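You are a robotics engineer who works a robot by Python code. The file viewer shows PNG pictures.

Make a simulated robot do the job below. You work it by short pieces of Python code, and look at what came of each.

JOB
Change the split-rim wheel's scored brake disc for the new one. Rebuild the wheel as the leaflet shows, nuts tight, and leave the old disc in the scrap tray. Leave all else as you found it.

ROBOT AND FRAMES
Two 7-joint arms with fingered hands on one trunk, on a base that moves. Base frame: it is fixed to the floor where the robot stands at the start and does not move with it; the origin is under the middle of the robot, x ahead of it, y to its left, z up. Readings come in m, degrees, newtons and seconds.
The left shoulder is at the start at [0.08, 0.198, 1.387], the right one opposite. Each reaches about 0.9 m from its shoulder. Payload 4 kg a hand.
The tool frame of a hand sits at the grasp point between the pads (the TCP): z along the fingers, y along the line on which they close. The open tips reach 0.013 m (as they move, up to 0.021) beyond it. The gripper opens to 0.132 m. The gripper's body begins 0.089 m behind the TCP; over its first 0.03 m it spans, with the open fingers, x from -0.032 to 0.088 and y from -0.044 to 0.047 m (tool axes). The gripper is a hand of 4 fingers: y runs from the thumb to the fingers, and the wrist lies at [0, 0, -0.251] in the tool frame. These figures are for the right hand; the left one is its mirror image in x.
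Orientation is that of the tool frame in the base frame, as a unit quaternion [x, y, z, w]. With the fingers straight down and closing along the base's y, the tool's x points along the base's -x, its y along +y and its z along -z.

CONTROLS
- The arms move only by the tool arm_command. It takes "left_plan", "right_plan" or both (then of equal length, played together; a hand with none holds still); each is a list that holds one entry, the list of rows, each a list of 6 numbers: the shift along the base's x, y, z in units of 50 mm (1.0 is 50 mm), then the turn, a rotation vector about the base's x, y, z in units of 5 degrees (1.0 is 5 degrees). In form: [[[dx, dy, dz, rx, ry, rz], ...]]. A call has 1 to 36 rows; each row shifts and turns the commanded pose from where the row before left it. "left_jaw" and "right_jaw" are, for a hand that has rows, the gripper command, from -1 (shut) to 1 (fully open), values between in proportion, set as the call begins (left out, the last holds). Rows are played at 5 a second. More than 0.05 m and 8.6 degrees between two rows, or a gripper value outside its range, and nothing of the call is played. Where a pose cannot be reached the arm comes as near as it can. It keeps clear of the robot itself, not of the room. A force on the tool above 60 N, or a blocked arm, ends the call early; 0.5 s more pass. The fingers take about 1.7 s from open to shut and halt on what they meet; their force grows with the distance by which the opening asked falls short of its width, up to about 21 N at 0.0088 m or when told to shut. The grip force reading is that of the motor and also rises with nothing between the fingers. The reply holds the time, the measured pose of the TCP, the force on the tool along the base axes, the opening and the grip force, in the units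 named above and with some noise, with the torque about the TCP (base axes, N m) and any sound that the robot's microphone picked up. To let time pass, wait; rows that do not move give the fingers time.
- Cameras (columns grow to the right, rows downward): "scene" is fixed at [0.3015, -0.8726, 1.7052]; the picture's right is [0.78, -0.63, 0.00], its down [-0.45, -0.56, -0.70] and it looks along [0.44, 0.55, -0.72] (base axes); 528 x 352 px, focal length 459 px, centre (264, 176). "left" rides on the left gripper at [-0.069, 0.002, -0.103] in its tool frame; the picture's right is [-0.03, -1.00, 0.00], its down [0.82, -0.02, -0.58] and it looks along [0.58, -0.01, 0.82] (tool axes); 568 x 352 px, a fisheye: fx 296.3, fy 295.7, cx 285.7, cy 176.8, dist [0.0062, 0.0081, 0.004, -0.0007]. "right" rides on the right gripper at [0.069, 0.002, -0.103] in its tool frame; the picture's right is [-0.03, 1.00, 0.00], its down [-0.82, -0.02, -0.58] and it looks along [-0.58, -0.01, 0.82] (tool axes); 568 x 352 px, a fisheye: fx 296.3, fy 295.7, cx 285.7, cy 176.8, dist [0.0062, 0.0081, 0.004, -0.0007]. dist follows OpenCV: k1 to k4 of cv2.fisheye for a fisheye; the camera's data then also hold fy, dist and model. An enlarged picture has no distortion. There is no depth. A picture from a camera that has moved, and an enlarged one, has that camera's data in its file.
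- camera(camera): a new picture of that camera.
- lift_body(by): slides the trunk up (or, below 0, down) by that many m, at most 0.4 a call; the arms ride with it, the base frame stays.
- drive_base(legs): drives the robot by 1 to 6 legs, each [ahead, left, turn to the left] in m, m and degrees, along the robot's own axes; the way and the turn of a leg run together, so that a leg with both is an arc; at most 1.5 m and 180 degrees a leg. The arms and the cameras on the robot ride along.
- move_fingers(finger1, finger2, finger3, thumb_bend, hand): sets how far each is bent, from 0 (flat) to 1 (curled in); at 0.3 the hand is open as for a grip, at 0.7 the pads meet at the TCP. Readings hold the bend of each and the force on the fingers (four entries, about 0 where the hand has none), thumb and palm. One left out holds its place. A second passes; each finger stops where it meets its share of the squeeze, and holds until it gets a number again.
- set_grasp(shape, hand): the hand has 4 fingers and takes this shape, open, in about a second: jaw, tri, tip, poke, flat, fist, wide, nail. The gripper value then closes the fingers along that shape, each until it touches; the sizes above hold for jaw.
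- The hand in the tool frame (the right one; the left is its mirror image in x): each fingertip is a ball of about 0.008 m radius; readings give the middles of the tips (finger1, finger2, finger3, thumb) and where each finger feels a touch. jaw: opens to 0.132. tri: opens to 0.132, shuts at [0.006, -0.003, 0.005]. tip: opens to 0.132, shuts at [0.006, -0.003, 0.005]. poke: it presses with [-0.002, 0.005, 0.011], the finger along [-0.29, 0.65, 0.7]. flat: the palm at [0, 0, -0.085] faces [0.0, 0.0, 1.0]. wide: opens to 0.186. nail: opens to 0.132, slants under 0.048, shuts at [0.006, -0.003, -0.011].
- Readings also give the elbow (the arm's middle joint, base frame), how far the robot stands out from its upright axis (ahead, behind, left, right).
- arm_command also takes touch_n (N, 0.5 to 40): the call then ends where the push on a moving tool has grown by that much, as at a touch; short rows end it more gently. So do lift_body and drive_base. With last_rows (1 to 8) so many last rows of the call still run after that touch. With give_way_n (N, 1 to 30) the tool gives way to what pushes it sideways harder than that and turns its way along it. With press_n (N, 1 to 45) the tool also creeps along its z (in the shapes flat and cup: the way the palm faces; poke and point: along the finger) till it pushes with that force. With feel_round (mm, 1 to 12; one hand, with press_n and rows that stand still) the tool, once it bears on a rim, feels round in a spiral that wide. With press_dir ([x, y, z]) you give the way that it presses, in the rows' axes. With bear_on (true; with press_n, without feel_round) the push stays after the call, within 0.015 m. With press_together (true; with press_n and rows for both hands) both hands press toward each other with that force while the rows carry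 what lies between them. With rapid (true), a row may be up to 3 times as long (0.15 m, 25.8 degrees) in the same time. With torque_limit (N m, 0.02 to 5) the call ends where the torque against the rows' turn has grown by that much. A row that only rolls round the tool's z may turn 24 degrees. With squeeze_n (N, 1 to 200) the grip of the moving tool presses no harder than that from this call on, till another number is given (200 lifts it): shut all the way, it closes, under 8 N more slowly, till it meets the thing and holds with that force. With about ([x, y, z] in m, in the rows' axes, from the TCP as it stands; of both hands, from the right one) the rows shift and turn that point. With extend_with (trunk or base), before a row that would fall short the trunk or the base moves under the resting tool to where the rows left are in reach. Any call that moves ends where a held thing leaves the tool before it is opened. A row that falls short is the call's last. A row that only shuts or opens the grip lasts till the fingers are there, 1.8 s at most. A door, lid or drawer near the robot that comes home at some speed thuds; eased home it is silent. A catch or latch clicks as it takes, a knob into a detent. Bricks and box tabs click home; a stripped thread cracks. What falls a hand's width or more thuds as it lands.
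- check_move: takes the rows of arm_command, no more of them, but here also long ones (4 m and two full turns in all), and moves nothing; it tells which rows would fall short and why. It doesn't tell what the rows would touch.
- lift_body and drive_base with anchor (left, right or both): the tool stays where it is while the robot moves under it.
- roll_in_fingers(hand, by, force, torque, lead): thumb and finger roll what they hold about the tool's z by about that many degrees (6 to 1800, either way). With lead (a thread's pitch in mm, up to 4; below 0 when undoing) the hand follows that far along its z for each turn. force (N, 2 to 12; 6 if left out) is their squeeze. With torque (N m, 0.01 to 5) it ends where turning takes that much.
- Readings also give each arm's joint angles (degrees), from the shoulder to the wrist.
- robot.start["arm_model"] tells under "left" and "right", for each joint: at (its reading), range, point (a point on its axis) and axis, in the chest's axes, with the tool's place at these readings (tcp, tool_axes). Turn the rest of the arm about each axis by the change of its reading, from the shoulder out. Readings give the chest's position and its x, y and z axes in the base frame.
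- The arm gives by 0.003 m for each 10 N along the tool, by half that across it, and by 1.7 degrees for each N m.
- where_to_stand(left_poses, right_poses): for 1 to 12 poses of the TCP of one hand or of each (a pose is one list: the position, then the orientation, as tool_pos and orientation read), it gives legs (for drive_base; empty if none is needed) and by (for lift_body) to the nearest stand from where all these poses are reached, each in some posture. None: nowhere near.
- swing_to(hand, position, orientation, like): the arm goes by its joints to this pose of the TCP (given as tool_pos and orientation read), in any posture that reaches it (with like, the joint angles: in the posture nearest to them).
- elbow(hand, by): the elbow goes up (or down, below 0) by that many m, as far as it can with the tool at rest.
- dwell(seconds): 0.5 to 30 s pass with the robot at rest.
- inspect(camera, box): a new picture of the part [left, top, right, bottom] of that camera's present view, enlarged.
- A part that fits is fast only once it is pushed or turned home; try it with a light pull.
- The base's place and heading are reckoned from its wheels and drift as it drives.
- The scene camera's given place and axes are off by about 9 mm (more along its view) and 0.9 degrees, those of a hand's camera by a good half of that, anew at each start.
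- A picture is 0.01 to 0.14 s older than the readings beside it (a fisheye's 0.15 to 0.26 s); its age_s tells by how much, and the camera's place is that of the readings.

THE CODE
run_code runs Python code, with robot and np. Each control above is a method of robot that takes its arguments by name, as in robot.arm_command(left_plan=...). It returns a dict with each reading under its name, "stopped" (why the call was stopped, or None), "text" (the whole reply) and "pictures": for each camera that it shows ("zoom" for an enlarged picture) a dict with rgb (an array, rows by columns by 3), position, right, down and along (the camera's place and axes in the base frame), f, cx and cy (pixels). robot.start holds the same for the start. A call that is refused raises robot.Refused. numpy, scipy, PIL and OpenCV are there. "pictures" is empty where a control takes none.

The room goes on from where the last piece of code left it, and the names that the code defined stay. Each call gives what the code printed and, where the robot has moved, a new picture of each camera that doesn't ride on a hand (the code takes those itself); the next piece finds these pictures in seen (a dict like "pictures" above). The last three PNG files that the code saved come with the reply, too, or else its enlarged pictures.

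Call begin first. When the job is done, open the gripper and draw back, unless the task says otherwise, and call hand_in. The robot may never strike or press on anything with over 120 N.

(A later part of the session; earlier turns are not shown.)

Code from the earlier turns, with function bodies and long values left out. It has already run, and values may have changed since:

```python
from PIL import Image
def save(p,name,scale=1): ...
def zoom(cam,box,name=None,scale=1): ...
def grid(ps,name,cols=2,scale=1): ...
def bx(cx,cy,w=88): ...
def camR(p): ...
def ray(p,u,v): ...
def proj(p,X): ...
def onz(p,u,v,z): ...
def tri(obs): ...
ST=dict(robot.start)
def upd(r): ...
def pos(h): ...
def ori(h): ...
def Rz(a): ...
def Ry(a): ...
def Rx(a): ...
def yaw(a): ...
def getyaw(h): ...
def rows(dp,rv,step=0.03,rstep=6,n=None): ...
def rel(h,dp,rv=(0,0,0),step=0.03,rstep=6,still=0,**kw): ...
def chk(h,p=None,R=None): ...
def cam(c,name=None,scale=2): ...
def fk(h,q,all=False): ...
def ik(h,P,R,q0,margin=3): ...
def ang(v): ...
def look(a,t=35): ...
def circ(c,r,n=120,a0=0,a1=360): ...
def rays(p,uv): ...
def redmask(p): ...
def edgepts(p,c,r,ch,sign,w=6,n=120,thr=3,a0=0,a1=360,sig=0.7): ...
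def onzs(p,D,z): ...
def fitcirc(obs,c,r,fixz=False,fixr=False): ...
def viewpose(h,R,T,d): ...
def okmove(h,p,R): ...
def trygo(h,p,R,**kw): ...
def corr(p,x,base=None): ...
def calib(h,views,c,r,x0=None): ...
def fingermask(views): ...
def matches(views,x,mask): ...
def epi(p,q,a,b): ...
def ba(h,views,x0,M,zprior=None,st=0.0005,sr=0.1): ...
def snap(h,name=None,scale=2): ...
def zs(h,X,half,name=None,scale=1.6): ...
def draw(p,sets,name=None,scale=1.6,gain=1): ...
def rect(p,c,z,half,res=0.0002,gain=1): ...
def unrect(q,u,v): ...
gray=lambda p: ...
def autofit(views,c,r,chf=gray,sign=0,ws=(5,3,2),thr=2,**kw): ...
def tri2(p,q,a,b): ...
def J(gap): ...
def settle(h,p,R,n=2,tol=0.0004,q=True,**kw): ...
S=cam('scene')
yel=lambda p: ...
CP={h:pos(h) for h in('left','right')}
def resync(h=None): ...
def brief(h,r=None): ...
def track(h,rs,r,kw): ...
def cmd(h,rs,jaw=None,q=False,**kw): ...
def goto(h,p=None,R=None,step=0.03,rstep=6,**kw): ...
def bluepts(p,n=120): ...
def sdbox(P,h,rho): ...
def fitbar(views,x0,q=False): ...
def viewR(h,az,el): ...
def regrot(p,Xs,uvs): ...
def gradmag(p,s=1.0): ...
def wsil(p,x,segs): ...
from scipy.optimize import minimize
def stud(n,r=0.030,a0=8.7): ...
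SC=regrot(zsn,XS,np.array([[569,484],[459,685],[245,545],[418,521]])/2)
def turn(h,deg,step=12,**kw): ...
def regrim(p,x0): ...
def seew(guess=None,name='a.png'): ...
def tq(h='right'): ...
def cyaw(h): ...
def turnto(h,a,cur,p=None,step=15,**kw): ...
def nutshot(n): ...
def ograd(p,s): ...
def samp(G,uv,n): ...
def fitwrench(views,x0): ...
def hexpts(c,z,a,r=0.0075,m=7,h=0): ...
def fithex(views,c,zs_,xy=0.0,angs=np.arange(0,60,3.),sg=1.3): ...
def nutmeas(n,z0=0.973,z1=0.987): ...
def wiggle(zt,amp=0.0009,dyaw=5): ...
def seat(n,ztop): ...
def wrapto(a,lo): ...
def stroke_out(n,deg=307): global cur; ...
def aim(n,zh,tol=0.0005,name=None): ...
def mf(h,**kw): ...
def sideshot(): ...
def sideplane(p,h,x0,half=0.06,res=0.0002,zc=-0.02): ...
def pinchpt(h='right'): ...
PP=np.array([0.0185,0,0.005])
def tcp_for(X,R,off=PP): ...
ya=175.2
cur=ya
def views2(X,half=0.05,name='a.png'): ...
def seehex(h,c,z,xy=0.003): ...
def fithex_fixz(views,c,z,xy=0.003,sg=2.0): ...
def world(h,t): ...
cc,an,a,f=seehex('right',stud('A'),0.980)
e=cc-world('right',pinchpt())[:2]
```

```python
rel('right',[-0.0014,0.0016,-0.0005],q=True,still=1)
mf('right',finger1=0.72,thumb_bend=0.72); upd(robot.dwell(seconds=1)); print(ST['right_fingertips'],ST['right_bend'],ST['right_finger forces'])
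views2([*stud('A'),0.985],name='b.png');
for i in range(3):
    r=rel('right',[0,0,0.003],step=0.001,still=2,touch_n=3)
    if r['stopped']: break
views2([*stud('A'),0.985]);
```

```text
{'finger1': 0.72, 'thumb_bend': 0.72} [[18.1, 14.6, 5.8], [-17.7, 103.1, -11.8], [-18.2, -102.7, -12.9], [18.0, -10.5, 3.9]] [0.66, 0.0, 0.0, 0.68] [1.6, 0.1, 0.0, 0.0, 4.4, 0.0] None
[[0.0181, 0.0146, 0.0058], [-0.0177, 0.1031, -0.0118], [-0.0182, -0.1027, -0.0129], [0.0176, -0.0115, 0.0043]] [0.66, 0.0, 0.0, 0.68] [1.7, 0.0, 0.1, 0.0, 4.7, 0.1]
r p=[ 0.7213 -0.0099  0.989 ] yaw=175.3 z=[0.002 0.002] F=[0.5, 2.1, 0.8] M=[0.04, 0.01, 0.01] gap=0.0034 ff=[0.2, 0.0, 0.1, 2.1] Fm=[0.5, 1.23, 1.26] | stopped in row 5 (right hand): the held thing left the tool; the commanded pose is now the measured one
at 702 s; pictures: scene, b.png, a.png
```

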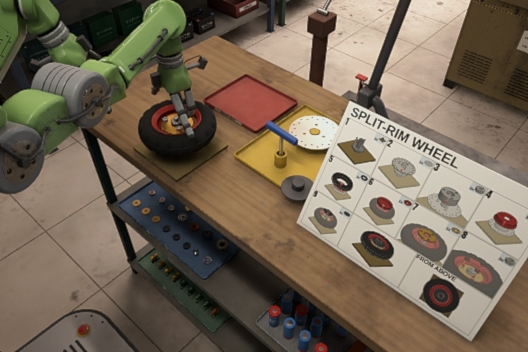

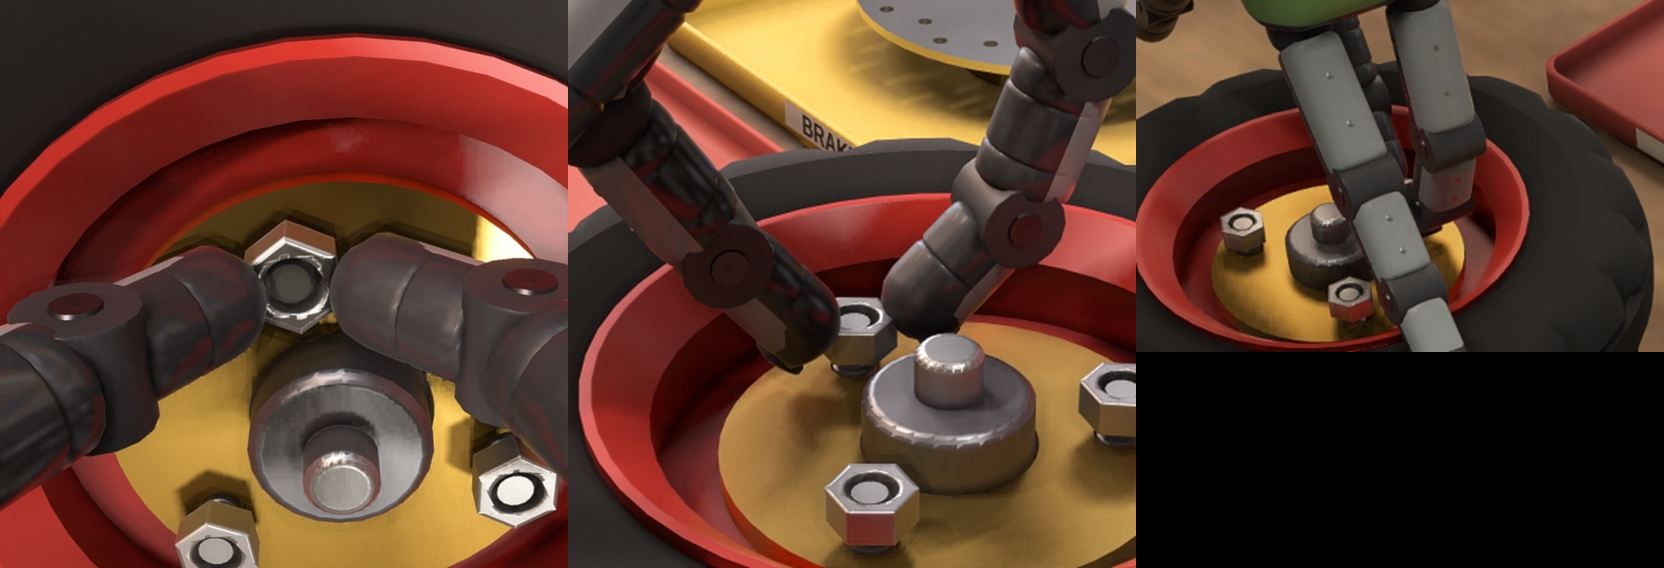

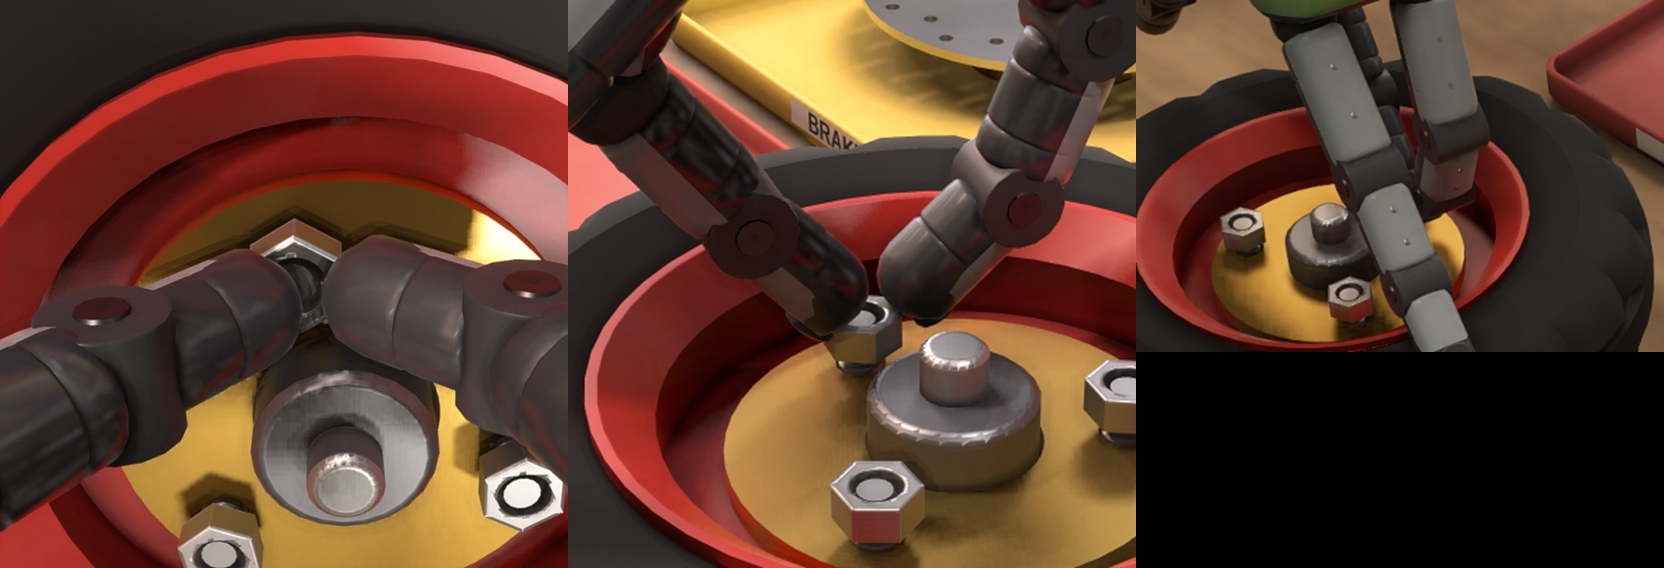

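```python
rel('right',[0,0,0.003],q=True)
mf('right',finger1=0.63,thumb_bend=0.625); upd(robot.dwell(seconds=1.5)); print(ST['right_fingertips'])
def fithex_fixz(views,c,z,xy=0.003,sg=2.0):
    G=[ograd(p,sg) for p in views]
    def model(y,p):
        cc=np.array(c[:2])+y[1:3]*0.001
        P,T=hexpts(cc,z,y[0]*5,r=0.0073,m=5)
        P2,T2=hexpts(cc,z-0.0065,y[0]*5,r=0.0075,m=5)
        v=p['position'][:2]-cc; k_=((P2[:,:2]-cc)@v)>0.25*0.007*np.linalg.norm(v)
        P3=circ([*cc,z],0.0043,18); T3=np.cross([0,0,1],P3-[*cc,z])
        return np.r_[P,P2[k_],P3],np.r_[T,T2[k_],T3]
    def cost(y):
        s=0
        for p,g in zip(views,G):
            P,T=model(y,p)
            uv=proj(p,P); t=proj(p,P+T*0.01)-uv; t/=np.linalg.norm(t,axis=1)[:,None]
            s-=np.sqrt(np.minimum(samp(g,uv-.5,np.stack([t[:,1],-t[:,0]],1)),1.0)).mean()
        return s
    o=np.arange(-xy,xy+1e-9,0.0006)*1000
    cands=sorted([np.array([a/5,i,j]) for a in np.arange(0,60,7.5) for i in o for j in o],key=cost)[:4]
    r=min([minimize(cost,s,method='Nelder-Mead',options=dict(initial_simplex=np.vstack([s,s+np.eye(3)*.3]),xatol=.03,fatol=1e-4,maxfev=120)) for s in cands],key=lambda r:r.fun)
    y=r.x; return z,(y[0]*5)%60,np.array(c[:2])+y[1:3]*.001,r.fun
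def centre_on_nut(c,z,name='b.png',xy=0.003):
    cc,an,a,f=seehex('right',c,z,xy); e=cc-world('right',pinchpt())[:2]; print('nut',cc,round(an,1),'err',np.round(e*1000,1))
    draw(a,[hexpts(cc,z,an)[0],[[*world('right',pinchpt())[:2],z]]],name,1)
    return e,an,cc
e,an,cc=centre_on_nut(stud('A'),0.980)
rel('right',[*e,0],q=True)
r=rel('right',[0,0,0.980-CP['right'][2]],step=0.001,touch_n=1.5)
rel('right',[0,0,0.0005],still=2)
e,an,cc=centre_on_nut(stud('A'),0.980,'c.png')
views2([*stud('A'),0.985]);
```

```text
{'finger1': 0.63, 'thumb_bend': 0.625} [[18.1, 17.8, 6.1], [-17.7, 103.1, -11.8], [-18.2, -102.7, -12.9], [19.1, -17.3, 4.2]] [0.64, 0.0, 0.0, 0.63] [0.0, 0.0, 0.0, 0.0, 0.1, 0.0] None
[[0.0178, 0.0194, 0.0049], [-0.0177, 0.1031, -0.0118], [-0.0182, -0.1027, -0.0129], [0.0192, -0.0169, 0.0015]]
nut [ 0.7405 -0.0127] 55.0 err [ 1.1 -0.8]
r p=[ 0.7221 -0.0099  0.9826] yaw=175.3 z=[0.    0.002] F=[0.0, 0.3, 0.0] M=[0.0, -0.02, 0.01] gap=0.0216 ff=[0.1, 0.0, 0.0, 0.0] | stopped in row 11 (right hand): the force on the tool changed by as much as was asked
r p=[ 0.7224 -0.011   0.9835] yaw=175.3 z=[0.    0.002] F=[-0.3, -0.5, -0.5] M=[-0.02, -0.01, -0.03] gap=0.0219 ff=[0.0, 0.1, 0.1, 0.0] Fm=[0.18, 0.31, 0.02]
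nut [ 0.7389 -0.0129] 55.6 err [-1.5  1.1]
at 709 s; pictures: scene, b.png, c.png, a.png
```

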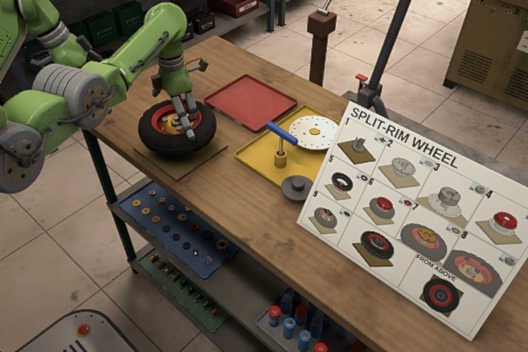

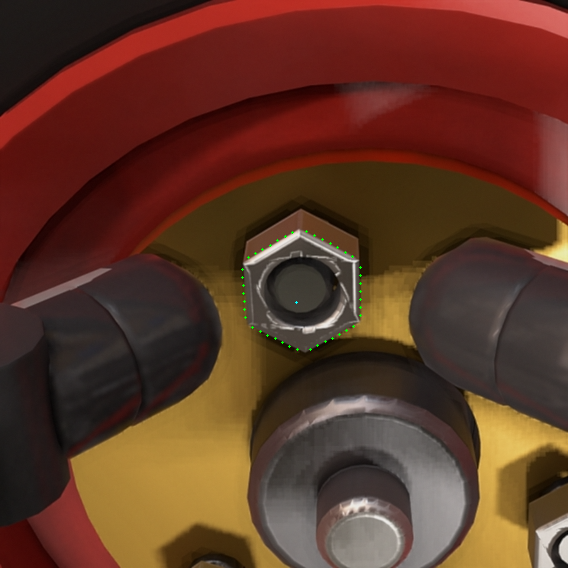

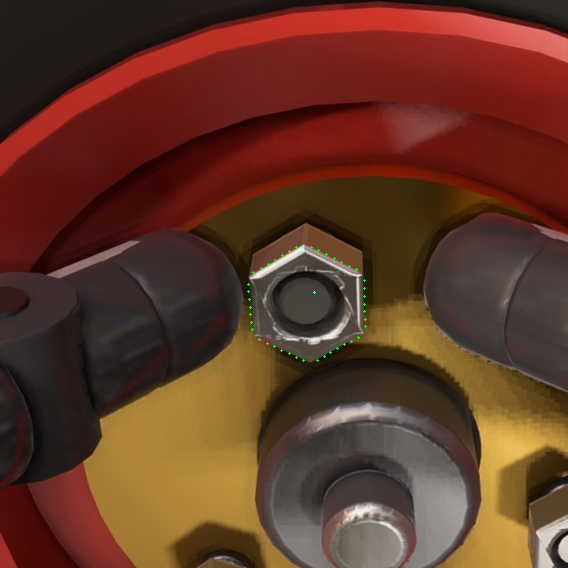

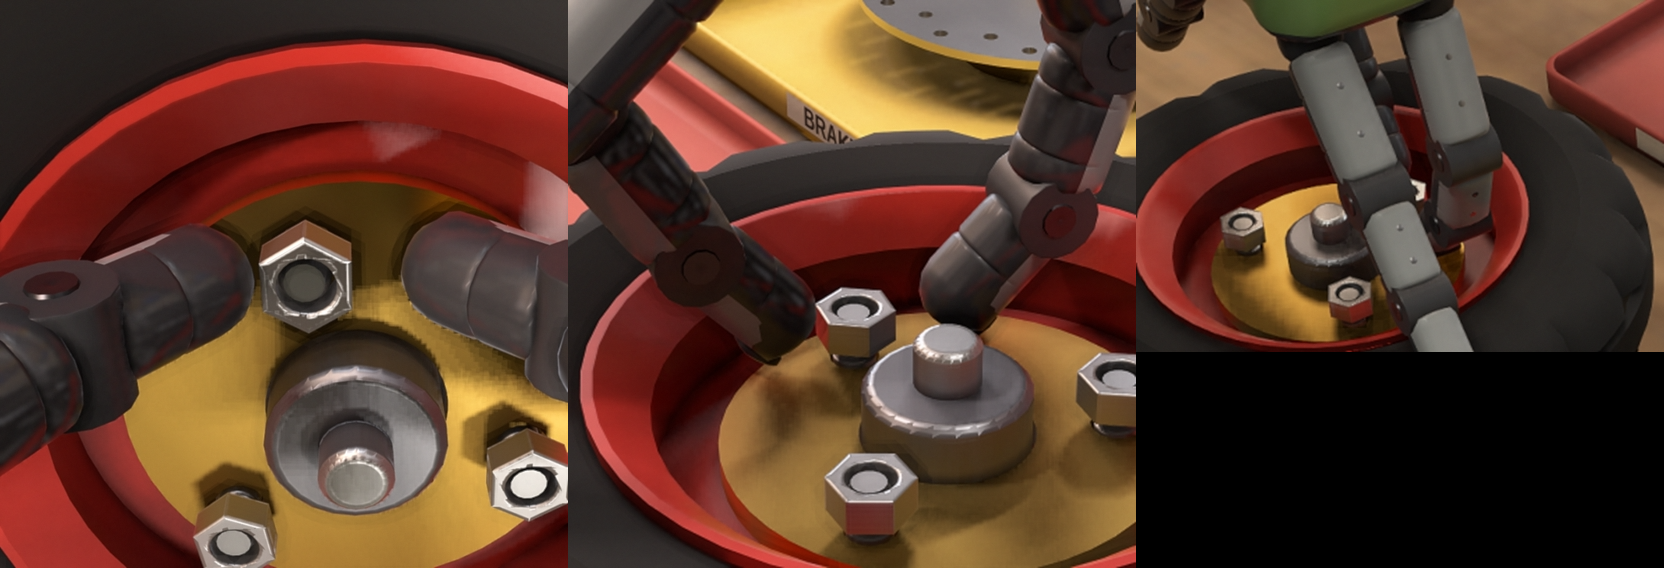

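```python
rel('right',[0,0,0.03],step=0.01,q=True)
upd(robot.set_grasp(shape='tip',hand='right'))
cmd('right',[[0]*6]*8,jaw=J(0.021),q=True,squeeze_n=200); print(ST['right_fingertips'])
def ballsil(p,X,r=0.008,n=40):
    d=X-p['position'];d/=np.linalg.norm(d);a=np.cross(d,p['down']);a/=np.linalg.norm(a);b=np.cross(d,a)
    t=np.linspace(0,2*np.pi,n,endpoint=False); return X+r*(np.cos(t)[:,None]*a+np.sin(t)[:,None]*b)
z=zs('right',world('right',[0,0,0.005]),0.035); raw=snap('right')
B=[ballsil(z,world('right',t)) for t in ST['right_fingertips']]
draw(z,B,'a.png',1.6,gain=1.5)
im=draw(raw,B,None,5,gain=1.5)['rgb']; Image.fromarray(im[450:1350,950:1950]).save('b.png')
print({k:v for k,v in z.items() if k!='rgb'})
```

```text
[[0.0181, 0.0184, 0.0049], [-0.0176, 0.0172, 0.0057], [-0.0182, -0.0184, 0.0052], [0.0198, -0.0188, 0.0045]]
{'position': array([ 0.7939, -0.0229,  1.1229]), 'right': array([-0.1063, -0.9943, -0.0037]), 'down': array([-0.8134,  0.085 ,  0.5752]), 'along': array([-0.5715,  0.0641, -0.8181]), 'f': 1042.9, 'cx': 309.9, 'cy': 343.2, 'age_s': 0.204}
at 715 s; pictures: scene, a.png, b.png
```

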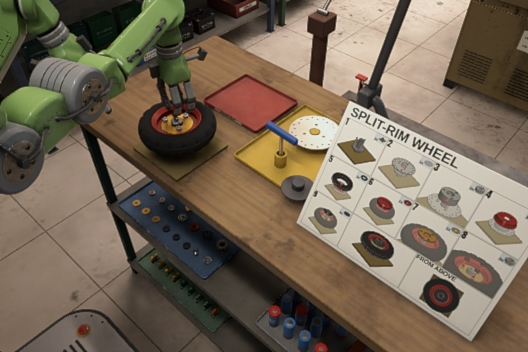

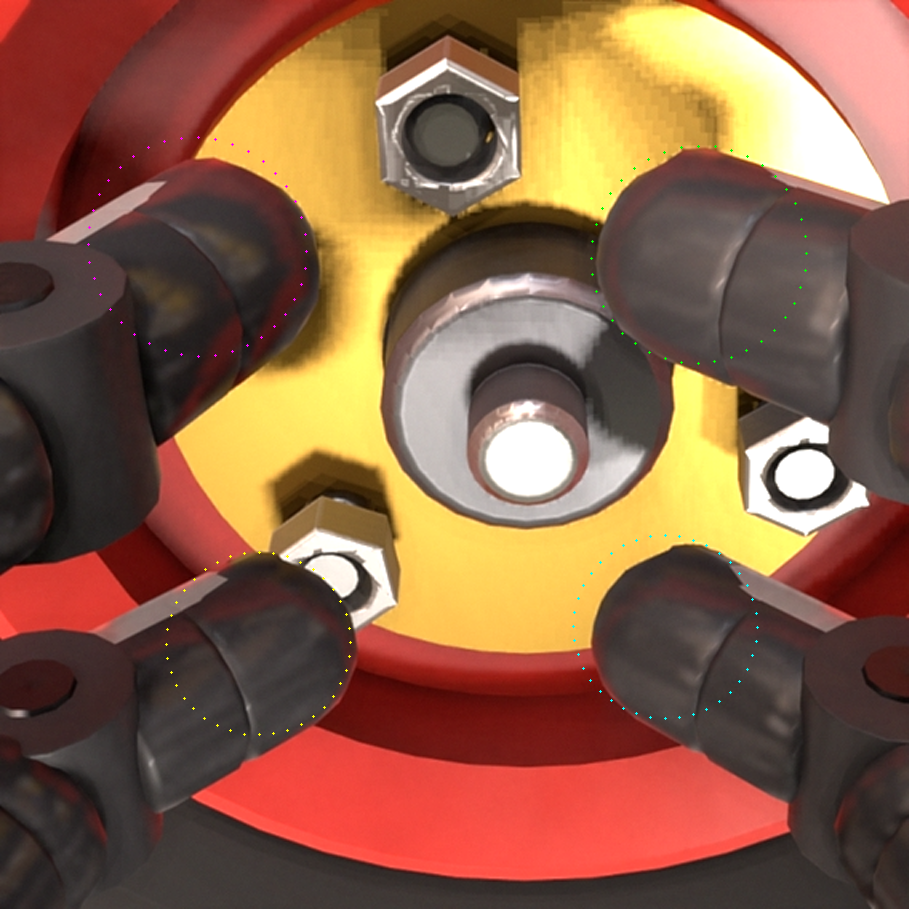

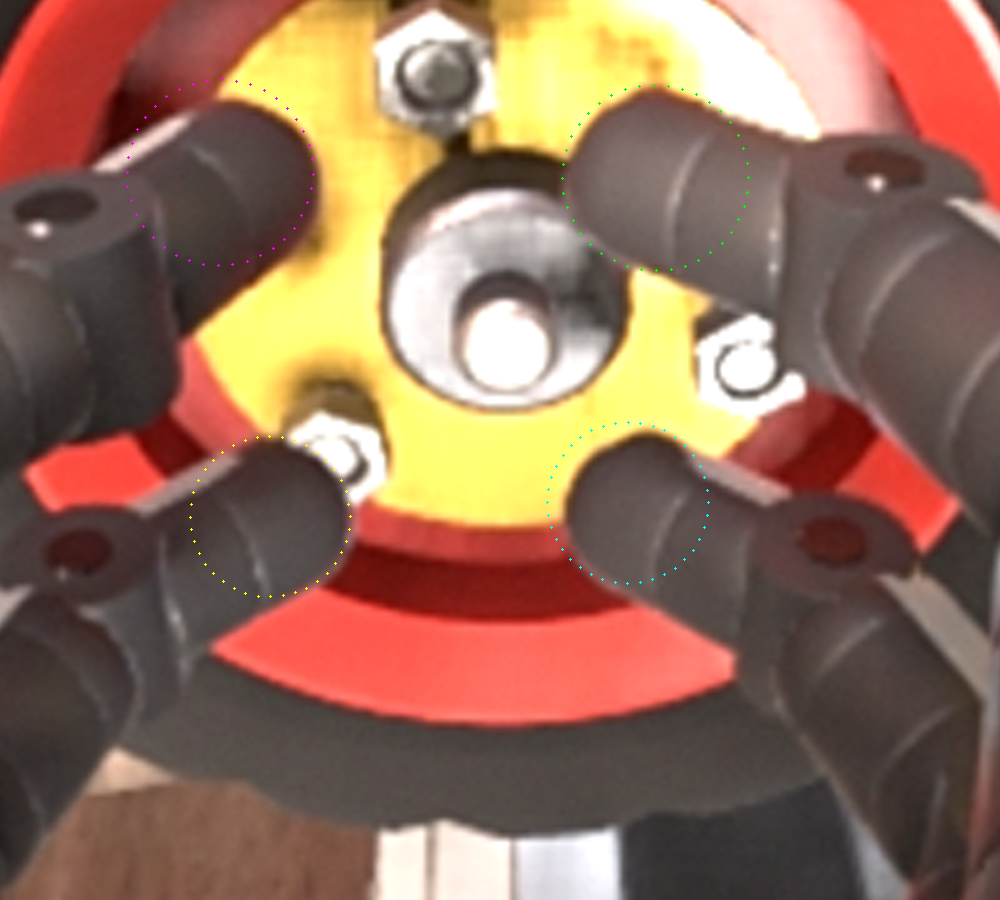

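```python
rel('right',[0,0,0.02],q=True)
mf('right',finger1=0,thumb_bend=0); upd(robot.dwell(seconds=2)); print(ST['right_fingertips'],ST['right_bend'])
cmd('right',[[0]*6],q=True,squeeze_n=7)
mf('right',finger2=0.68,finger3=0.68); upd(robot.dwell(seconds=1)); print(ST['right_fingertips'],ST['right_bend'])
mf('right',finger2=0.63,finger3=0.63); upd(robot.dwell(seconds=1)); print(ST['right_fingertips'],ST['right_bend'])
PP=np.array([-0.018,0,0.005])
def pinchpt(h='right'):
    f=np.array(ST[h+'_fingertips']); return (f[1]+f[2])/2
goto('right',tcp_for([*stud('A'),0.997],yaw(ya)),yaw(ya),still=2,step=0.01)
e,an,cc=centre_on_nut(stud('A'),0.980)
views2([*stud('A'),0.985]);
```

```text
{'finger1': 0, 'thumb_bend': 0} [[18.0, 60.7, 5.7], [-17.6, 17.2, 5.7], [-18.2, -18.4, 5.2], [19.6, -77.0, 0.0]] [0.38, 0.64, 0.64, 0.38] [0.0, 0.1, 0.0, 0.1, 0.0, 0.1] None
[[0.0188, 0.1004, -0.0123], [-0.0176, 0.0172, 0.0057], [-0.0182, -0.0184, 0.0052], [0.0185, -0.102, -0.0132]] [0.03, 0.64, 0.64, 0.21]
{'finger2': 0.68, 'finger3': 0.68} [[17.9, 102.7, -13.6], [-17.2, 12.0, 4.9], [-17.7, -11.9, 5.4], [18.9, -105.0, -14.2]] [0.0, 0.68, 0.68, 0.14] [0.1, 0.0, 0.1, 0.1, 0.0, 0.1] None
[[0.0179, 0.1027, -0.0136], [-0.0182, 0.0108, 0.0049], [-0.0182, -0.0109, 0.0048], [0.0189, -0.105, -0.0142]] [0.0, 0.68, 0.68, 0.15]
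{'finger2': 0.63, 'finger3': 0.63} [[17.9, 102.7, -13.6], [-17.4, 18.2, 4.8], [-18.4, -19.3, 4.6], [18.9, -105.0, -14.2]] [0.0, 0.64, 0.63, 0.14] [0.0, 0.0, 0.0, 0.1, 0.1, 0.1] None
[[0.0179, 0.1027, -0.0136], [-0.0184, 0.0202, 0.0046], [-0.018, -0.02, 0.0043], [0.0189, -0.1036, -0.0138]] [0.0, 0.63, 0.63, 0.13]
r p=[ 0.7202 -0.0101  0.9996] yaw=175.3 z=[0.    0.002] F=[-0.6, -0.6, 0.5] M=[0.02, -0.03, -0.01] gap=0.1925 ff=[0.0, 0.0, 0.0, 0.0] Fm=[0.09, -0.05, 0.03]
nut [ 0.7408 -0.0121] 54.4 err [38.8 -3.4]
at 725 s; pictures: scene, b.png, a.png
```

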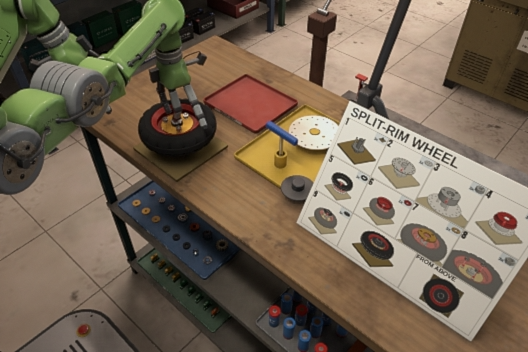

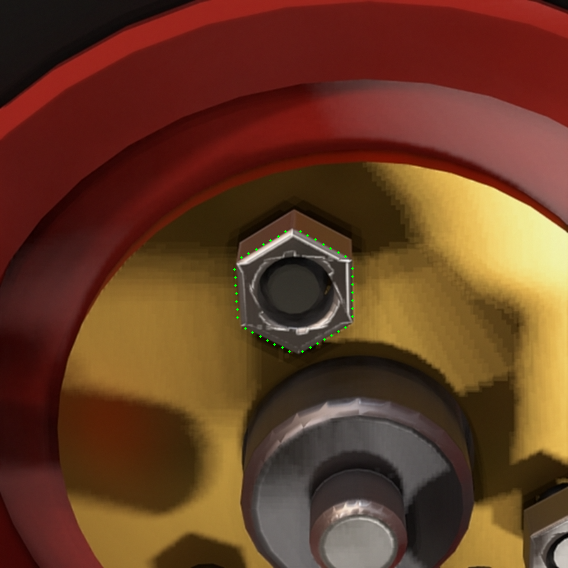

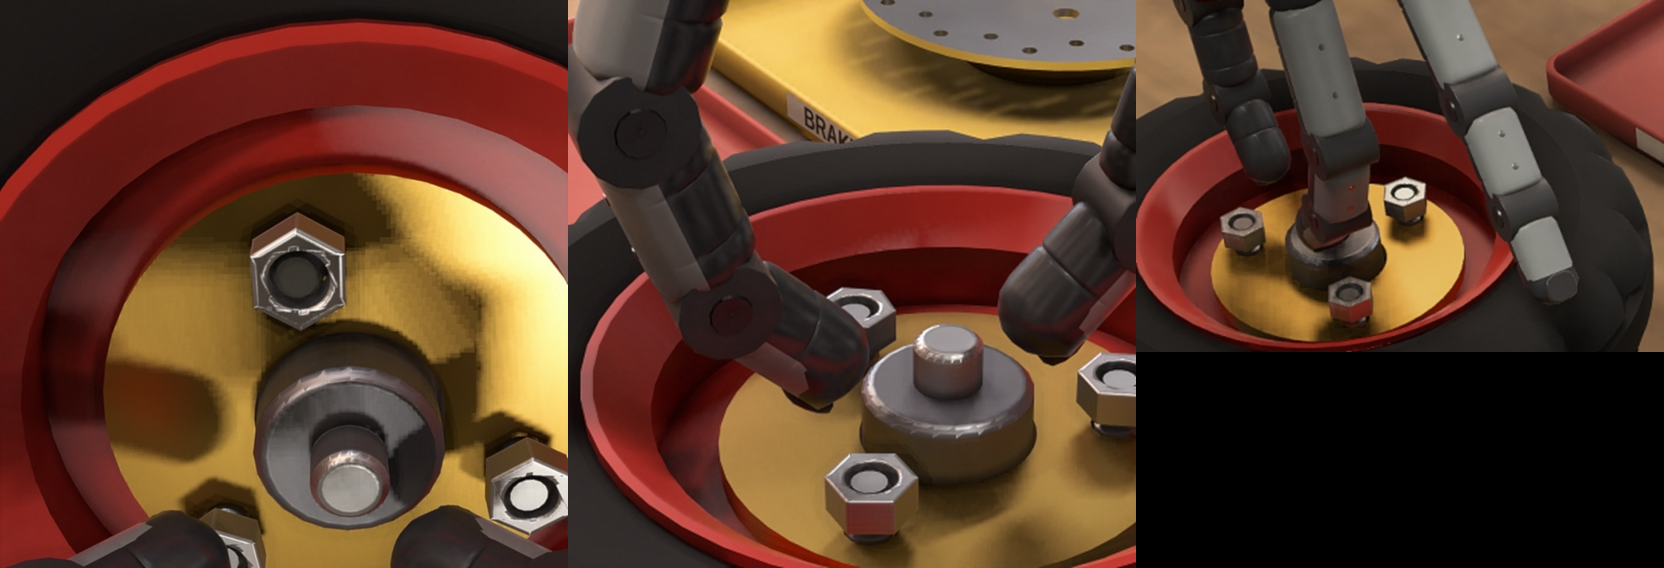

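```python
def tcp_for(X,R,off=None): return np.array(X)-R.apply(PP if off is None else off)
rel('right',[0,0,0.008],q=True)
goto('right',tcp_for([*stud('A'),1.003],yaw(ya)),yaw(ya),q=True)
goto('right',tcp_for([*stud('A'),0.993],yaw(ya)),yaw(ya),still=2,step=0.005,touch_n=2)
e,an,cc=centre_on_nut(stud('A'),0.980)
rel('right',[*e,0],q=True)
r=rel('right',[0,0,0.9838-CP['right'][2]],step=0.001,touch_n=1.5,still=2)
e,an,cc=centre_on_nut(stud('A'),0.980,'c.png')
views2([*stud('A'),0.985]);
```

```text
r p=[ 0.7578 -0.0122  0.9971] yaw=175.3 z=[0.    0.002] F=[-0.3, 0.3, -0.3] M=[0.02, 0.02, 0.02] gap=0.1925 ff=[0.0, 0.1, 0.1, 0.1] Fm=[-0.33, -0.01, -0.56]
nut [ 0.7404 -0.0118] 56.4 err [ 0.7 -1. ]
r p=[ 0.7591 -0.0131  0.9834] yaw=175.3 z=[0.    0.002] F=[-0.4, -1.1, 0.4] M=[0.0, -0.01, -0.01] gap=0.1923 ff=[0.1, 0.0, 0.1, 0.1] Fm=[-0.05, -0.02, 0.0]
nut [ 0.7395 -0.0132] 56.6 err [-1.4 -1.5]
at 732 s; pictures: scene, b.png, c.png, a.png
```

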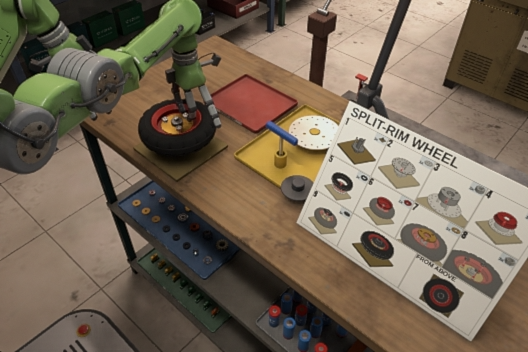

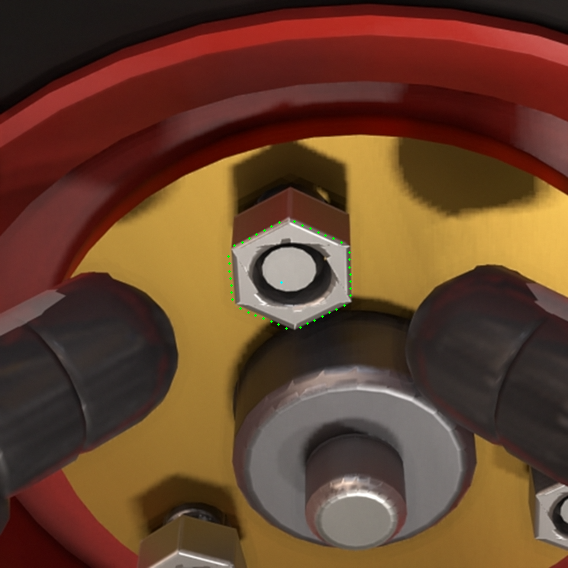

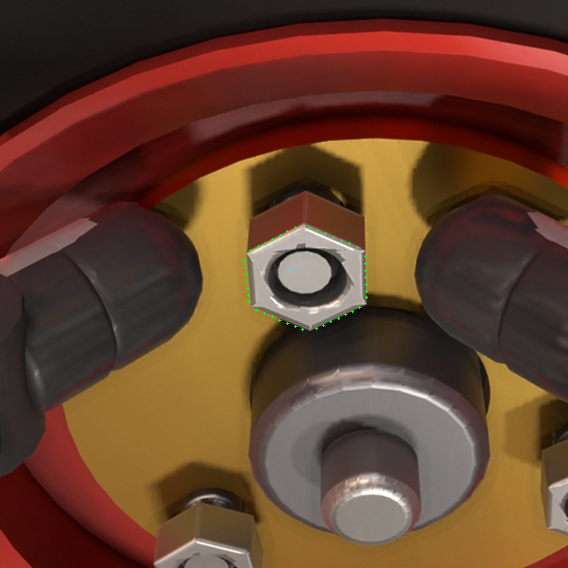

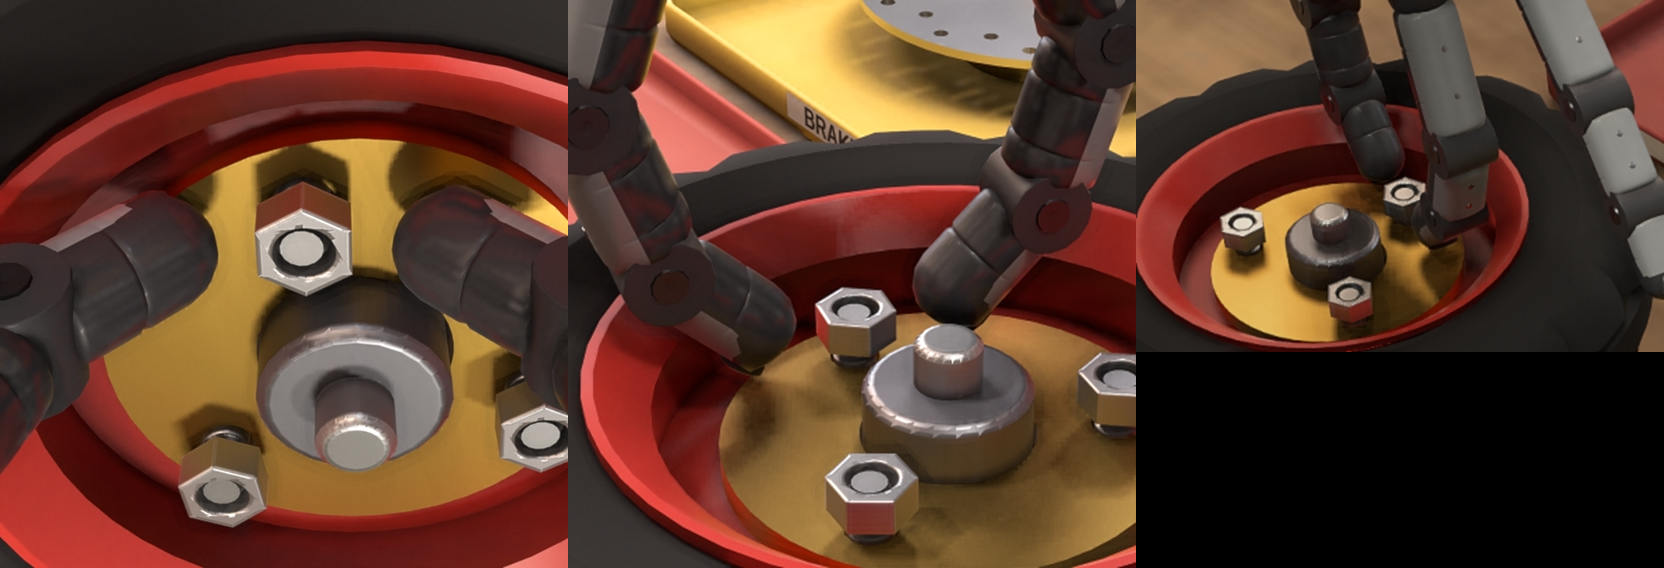

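```python
def pinchpt(h='right'):
    f=np.array(ST[h+'_fingertips']); m=(f[1]+f[2])/2; return np.array([-0.018,m[1]*0.5+0.0013,0.005])
mf('right',finger2=0.72,finger3=0.72); upd(robot.dwell(seconds=1.5)); print(ST['right_fingertips'],ST['right_bend'],ST['right_finger forces'],ST['right_mean force'])
views2([*stud('A'),0.985],name='b.png');
for i in range(4):
    r=rel('right',[0,0,0.003],step=0.001,still=2)
    if r['stopped'] or abs(ST['right_mean force'][2])>3: break
print(ST['right_fingertips'])
views2([*stud('A'),0.985]);
```

```text
{'finger2': 0.72, 'finger3': 0.72} [[17.9, 102.7, -13.6], [-18.0, 12.1, 4.9], [-17.6, -13.5, 4.8], [19.3, -105.0, -13.2]] [0.0, 0.68, 0.66, 0.15] [0.0, 1.7, 1.8, 0.1, 0.0, 0.1] None
[[0.0179, 0.1027, -0.0136], [-0.018, 0.0121, 0.0049], [-0.0176, -0.0135, 0.0048], [0.0193, -0.105, -0.0132]] [0.0, 0.68, 0.66, 0.15] [0.0, 2.1, 2.0, 0.0, 0.0, 0.0] [0.11, -0.09, 0.16]
r p=[ 0.76   -0.0132  0.986 ] yaw=175.3 z=[0.    0.002] F=[-0.7, 1.2, 0.1] M=[0.02, 0.03, -0.02] gap=0.1934 ff=[0.0, 1.9, 2.0, 0.1] Fm=[0.43, 0.0, 0.26]
r p=[ 0.7583 -0.0143  0.9912] yaw=175.3 z=[0.002 0.002] F=[0.1, -0.1, -0.6] M=[0.01, 0.01, -0.01] gap=0.1934 ff=[0.0, 1.9, 1.8, 0.0] Fm=[0.1, 0.49, 0.27]
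r p=[ 0.7592 -0.0122  0.9929] yaw=175.3 z=[0.    0.002] F=[0.3, 0.5, -0.2] M=[-0.01, -0.04, 0.01] gap=0.1934 ff=[0.1, 1.9, 1.8, 0.1] Fm=[0.1, -0.05, -0.17]
r p=[ 0.7578 -0.0133  0.9954] yaw=175.3 z=[0.    0.002] F=[-0.4, -1.0, -0.1] M=[0.0, 0.02, 0.03] gap=0.1934 ff=[0.0, 1.9, 2.0, 0.0] Fm=[0.02, 0.17, 0.03]
[[0.0179, 0.1027, -0.0136], [-0.018, 0.0121, 0.0049], [-0.0176, -0.0135, 0.0048], [0.0193, -0.105, -0.0132]]
at 739 s; pictures: scene, b.png, a.png
```

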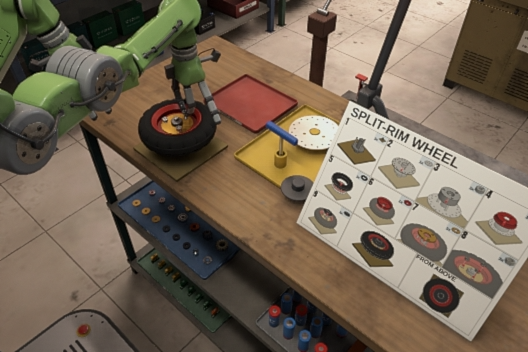

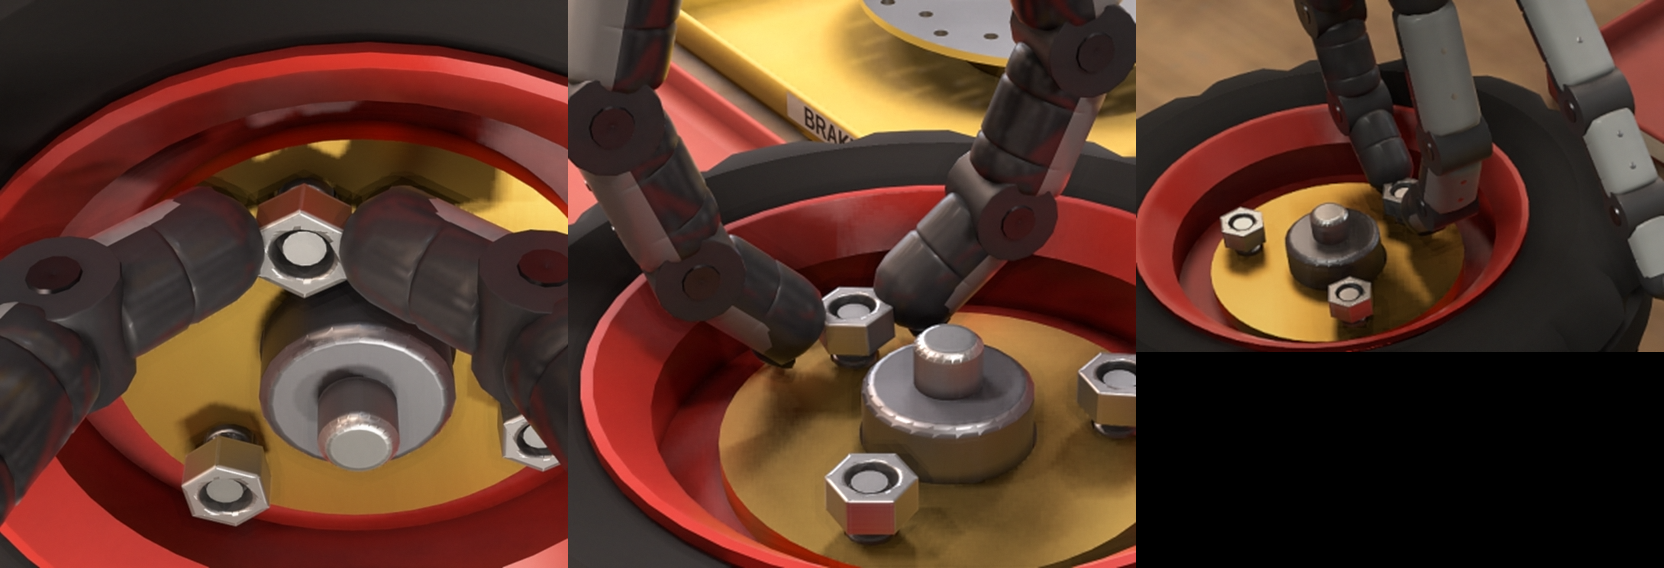

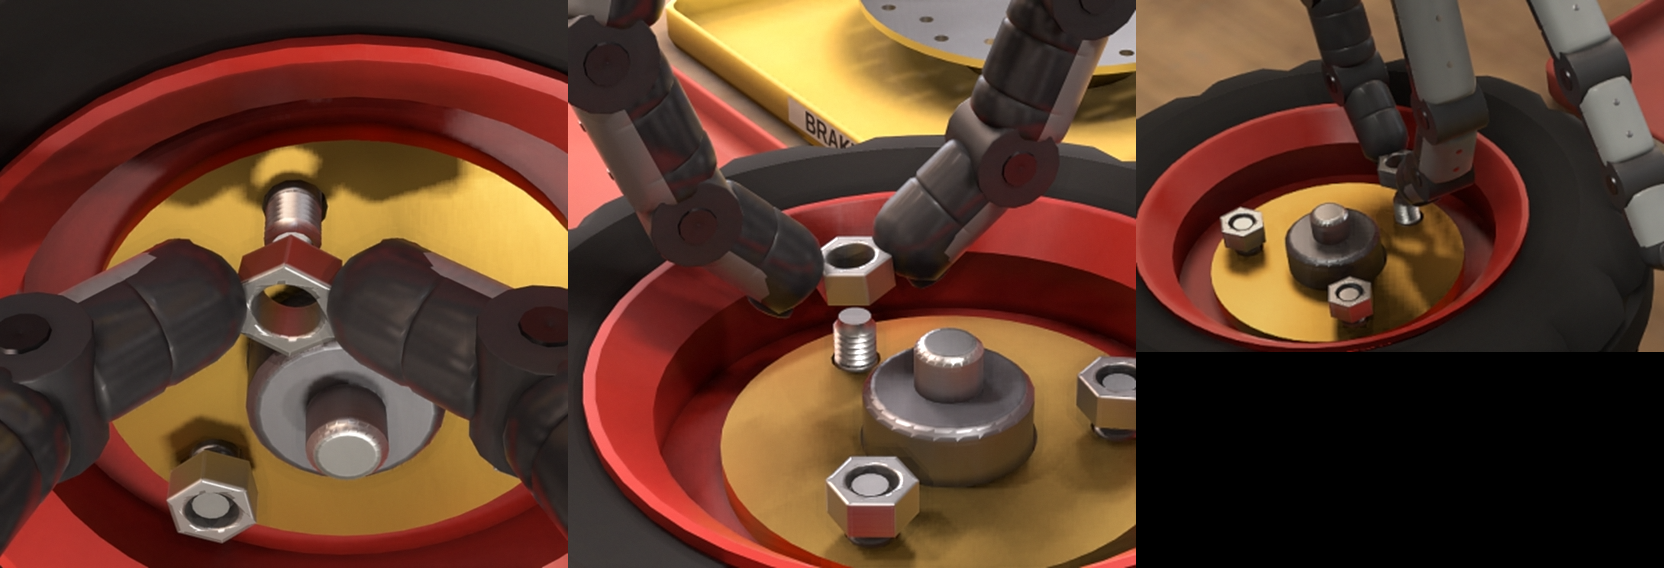

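```python
NP={'A':np.array([0.738,-0.50]),'B':np.array([0.731,-0.45]),'C':np.array([0.724,-0.40])}
def park_nut(n):
    global cur
    rel('right',[0,0,1.035-CP['right'][2]],step=0.008,q=True)
    T=tcp_for([*NP[n],0.95],yaw(8.6))
    goto('right',[0.70,-0.25,1.035],step=0.02,q=True)
    turnto('right',8.6,cur,step=10,q=True); cur=8.6
    goto('right',[T[0],T[1],1.0],yaw(8.6),step=0.02,q=True)
    goto('right',[T[0],T[1],0.906],yaw(8.6),step=0.015,still=1)
    assert min(ST['right_finger forces'][1:3])>0.5
    r=rel('right',[0,0,-0.014],step=0.001,touch_n=1.5)
    rel('right',[0,0,0.0004],q=True)
    a=zs('right',[*NP[n],0.888],0.03)
    mf('right',finger2=0.63,finger3=0.63); upd(robot.dwell(seconds=1)); print(ST['right_finger forces'])
    b=zs('right',[*NP[n],0.888],0.03)
    assert max(ST['right_finger forces'])<0.5
    rel('right',[0,0,0.02],step=0.005,q=True)
    c=zs('right',[*NP[n],0.888],0.03)
    grid([a,b,c],'a.png',cols=3,scale=0.9)
park_nut('A')
```

```text
r p=[ 0.721  -0.5003  0.9072] yaw=8.7 z=[-0.002 -0.   ] F=[0.9, -0.4, -0.2] M=[-0.03, 0.04, 0.02] gap=0.1934 ff=[0.0, 1.9, 1.7, 0.0]
r p=[ 0.7219 -0.5021  0.895 ] yaw=8.7 z=[-0.002 -0.   ] F=[-1.3, 0.5, 1.5] M=[-0.02, -0.03, 0.0] gap=0.1934 ff=[0.0, 1.6, 2.9, 0.0] | stopped in row 14 (right hand): the force on the tool changed by as much as was asked
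{'finger2': 0.63, 'finger3': 0.63} [[17.9, 102.7, -13.6], [-17.3, 17.6, 4.7], [-18.2, -18.5, 4.7], [19.3, -105.0, -13.2]] [0.0, 0.64, 0.63, 0.15] [0.1, 0.1, 0.0, 0.0, 0.0, 0.1] None
[0.0, 0.0, 0.0, 0.0, 0.1, 0.1]
at 761 s; pictures: scene, a.png
```

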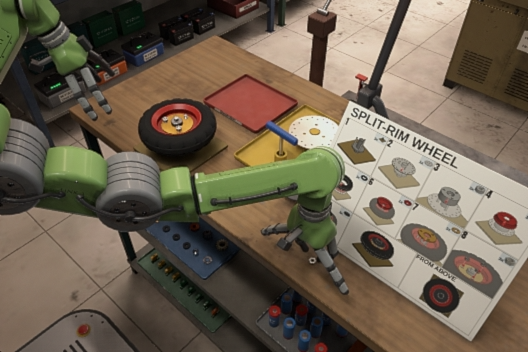

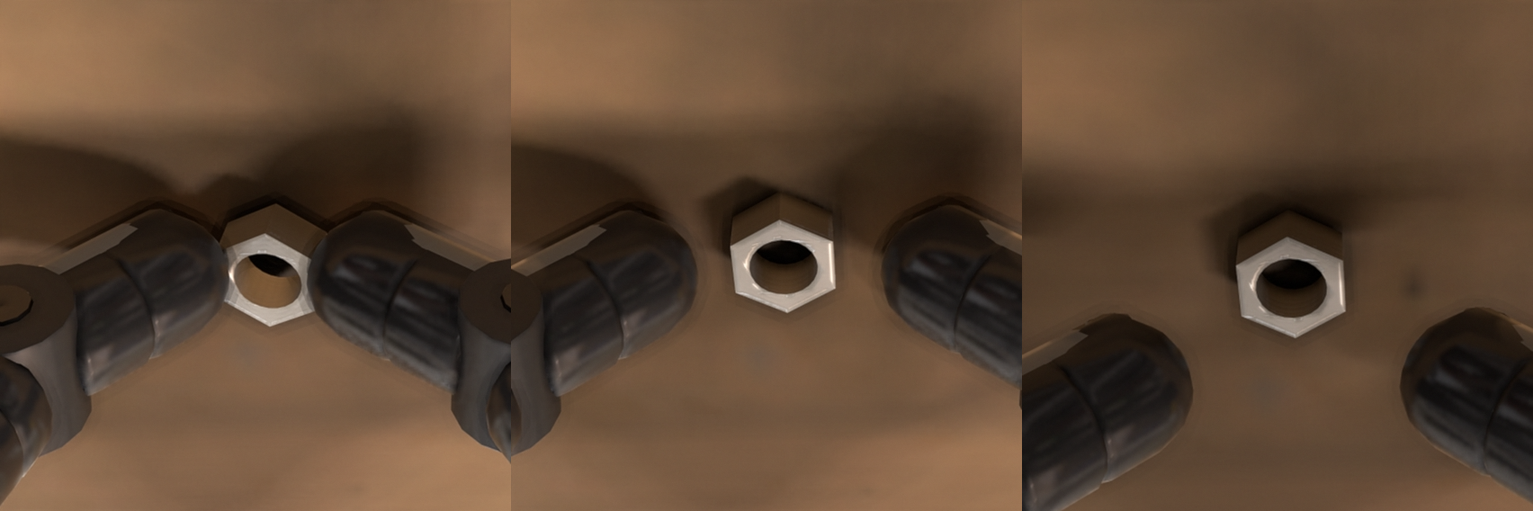

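```python
def pick_nut_stud(n,ya):
    global cur
    goto('right',[CP['right'][0]-0.015,CP['right'][1],1.035],step=0.03,q=True)
    goto('right',[0.70,-0.25,1.035],q=True)
    turnto('right',ya,cur,step=12,q=True); cur=ya
    goto('right',tcp_for([*stud(n),1.025],yaw(ya)),yaw(ya),q=True)
    goto('right',tcp_for([*stud(n),0.993],yaw(ya)),yaw(ya),still=2,step=0.008,touch_n=2,q=True)
    e,an,cc=centre_on_nut(stud(n),0.980)
    rel('right',[*e,0],q=True)
    r=rel('right',[0,0,0.9838-CP['right'][2]],step=0.001,touch_n=1.5,still=2)
    e,an,cc=centre_on_nut(stud(n),0.980,'c.png')
    if np.linalg.norm(e)>0.0012: rel('right',[*(e*0.7),0],q=True,still=1)
    mf('right',finger2=0.72,finger3=0.72); upd(robot.dwell(seconds=1.5)); print(ST['right_finger forces'])
    for i in range(4):
        r=rel('right',[0,0,0.003],step=0.001,still=2,q=True)
        if r['stopped'] or abs(ST['right_mean force'][2])>3: break
    brief('right',ST)
    views2([*stud(n),0.985])
pick_nut_stud('B',58.2)
```

```text
nut [ 0.6987 -0.0437] 57.2 err [ 0.6 -1.9]
r p=[ 0.6901 -0.0612  0.9836] yaw=57.9 z=[-0.002 -0.001] F=[0.6, 0.8, 0.5] M=[0.03, -0.01, 0.0] gap=0.1923 ff=[0.0, 0.0, 0.0, 0.0] Fm=[0.0, -0.37, 0.08]
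nut [ 0.6991 -0.0428] 56.8 err [0.9 2.2]
{'finger2': 0.72, 'finger3': 0.72} [[17.9, 102.7, -13.6], [-18.3, 13.8, 5.1], [-17.7, -11.9, 5.0], [18.6, -104.6, -14.5]] [0.0, 0.66, 0.68, 0.16] [0.0, 1.9, 1.3, 0.0, 0.0, 0.0] None
[0.1, 2.1, 1.6, 0.0, 0.0, 0.0]
r p=[ 0.6918 -0.0596  0.9965] yaw=57.9 z=[-0.002 -0.001] F=[-0.9, -0.1, -1.1] M=[0.01, 0.01, 0.0] gap=0.1934 ff=[0.1, 1.9, 1.9, 0.0] Fm=[0.21, -0.16, -0.25]
at 782 s; pictures: scene, b.png, c.png, a.png
```

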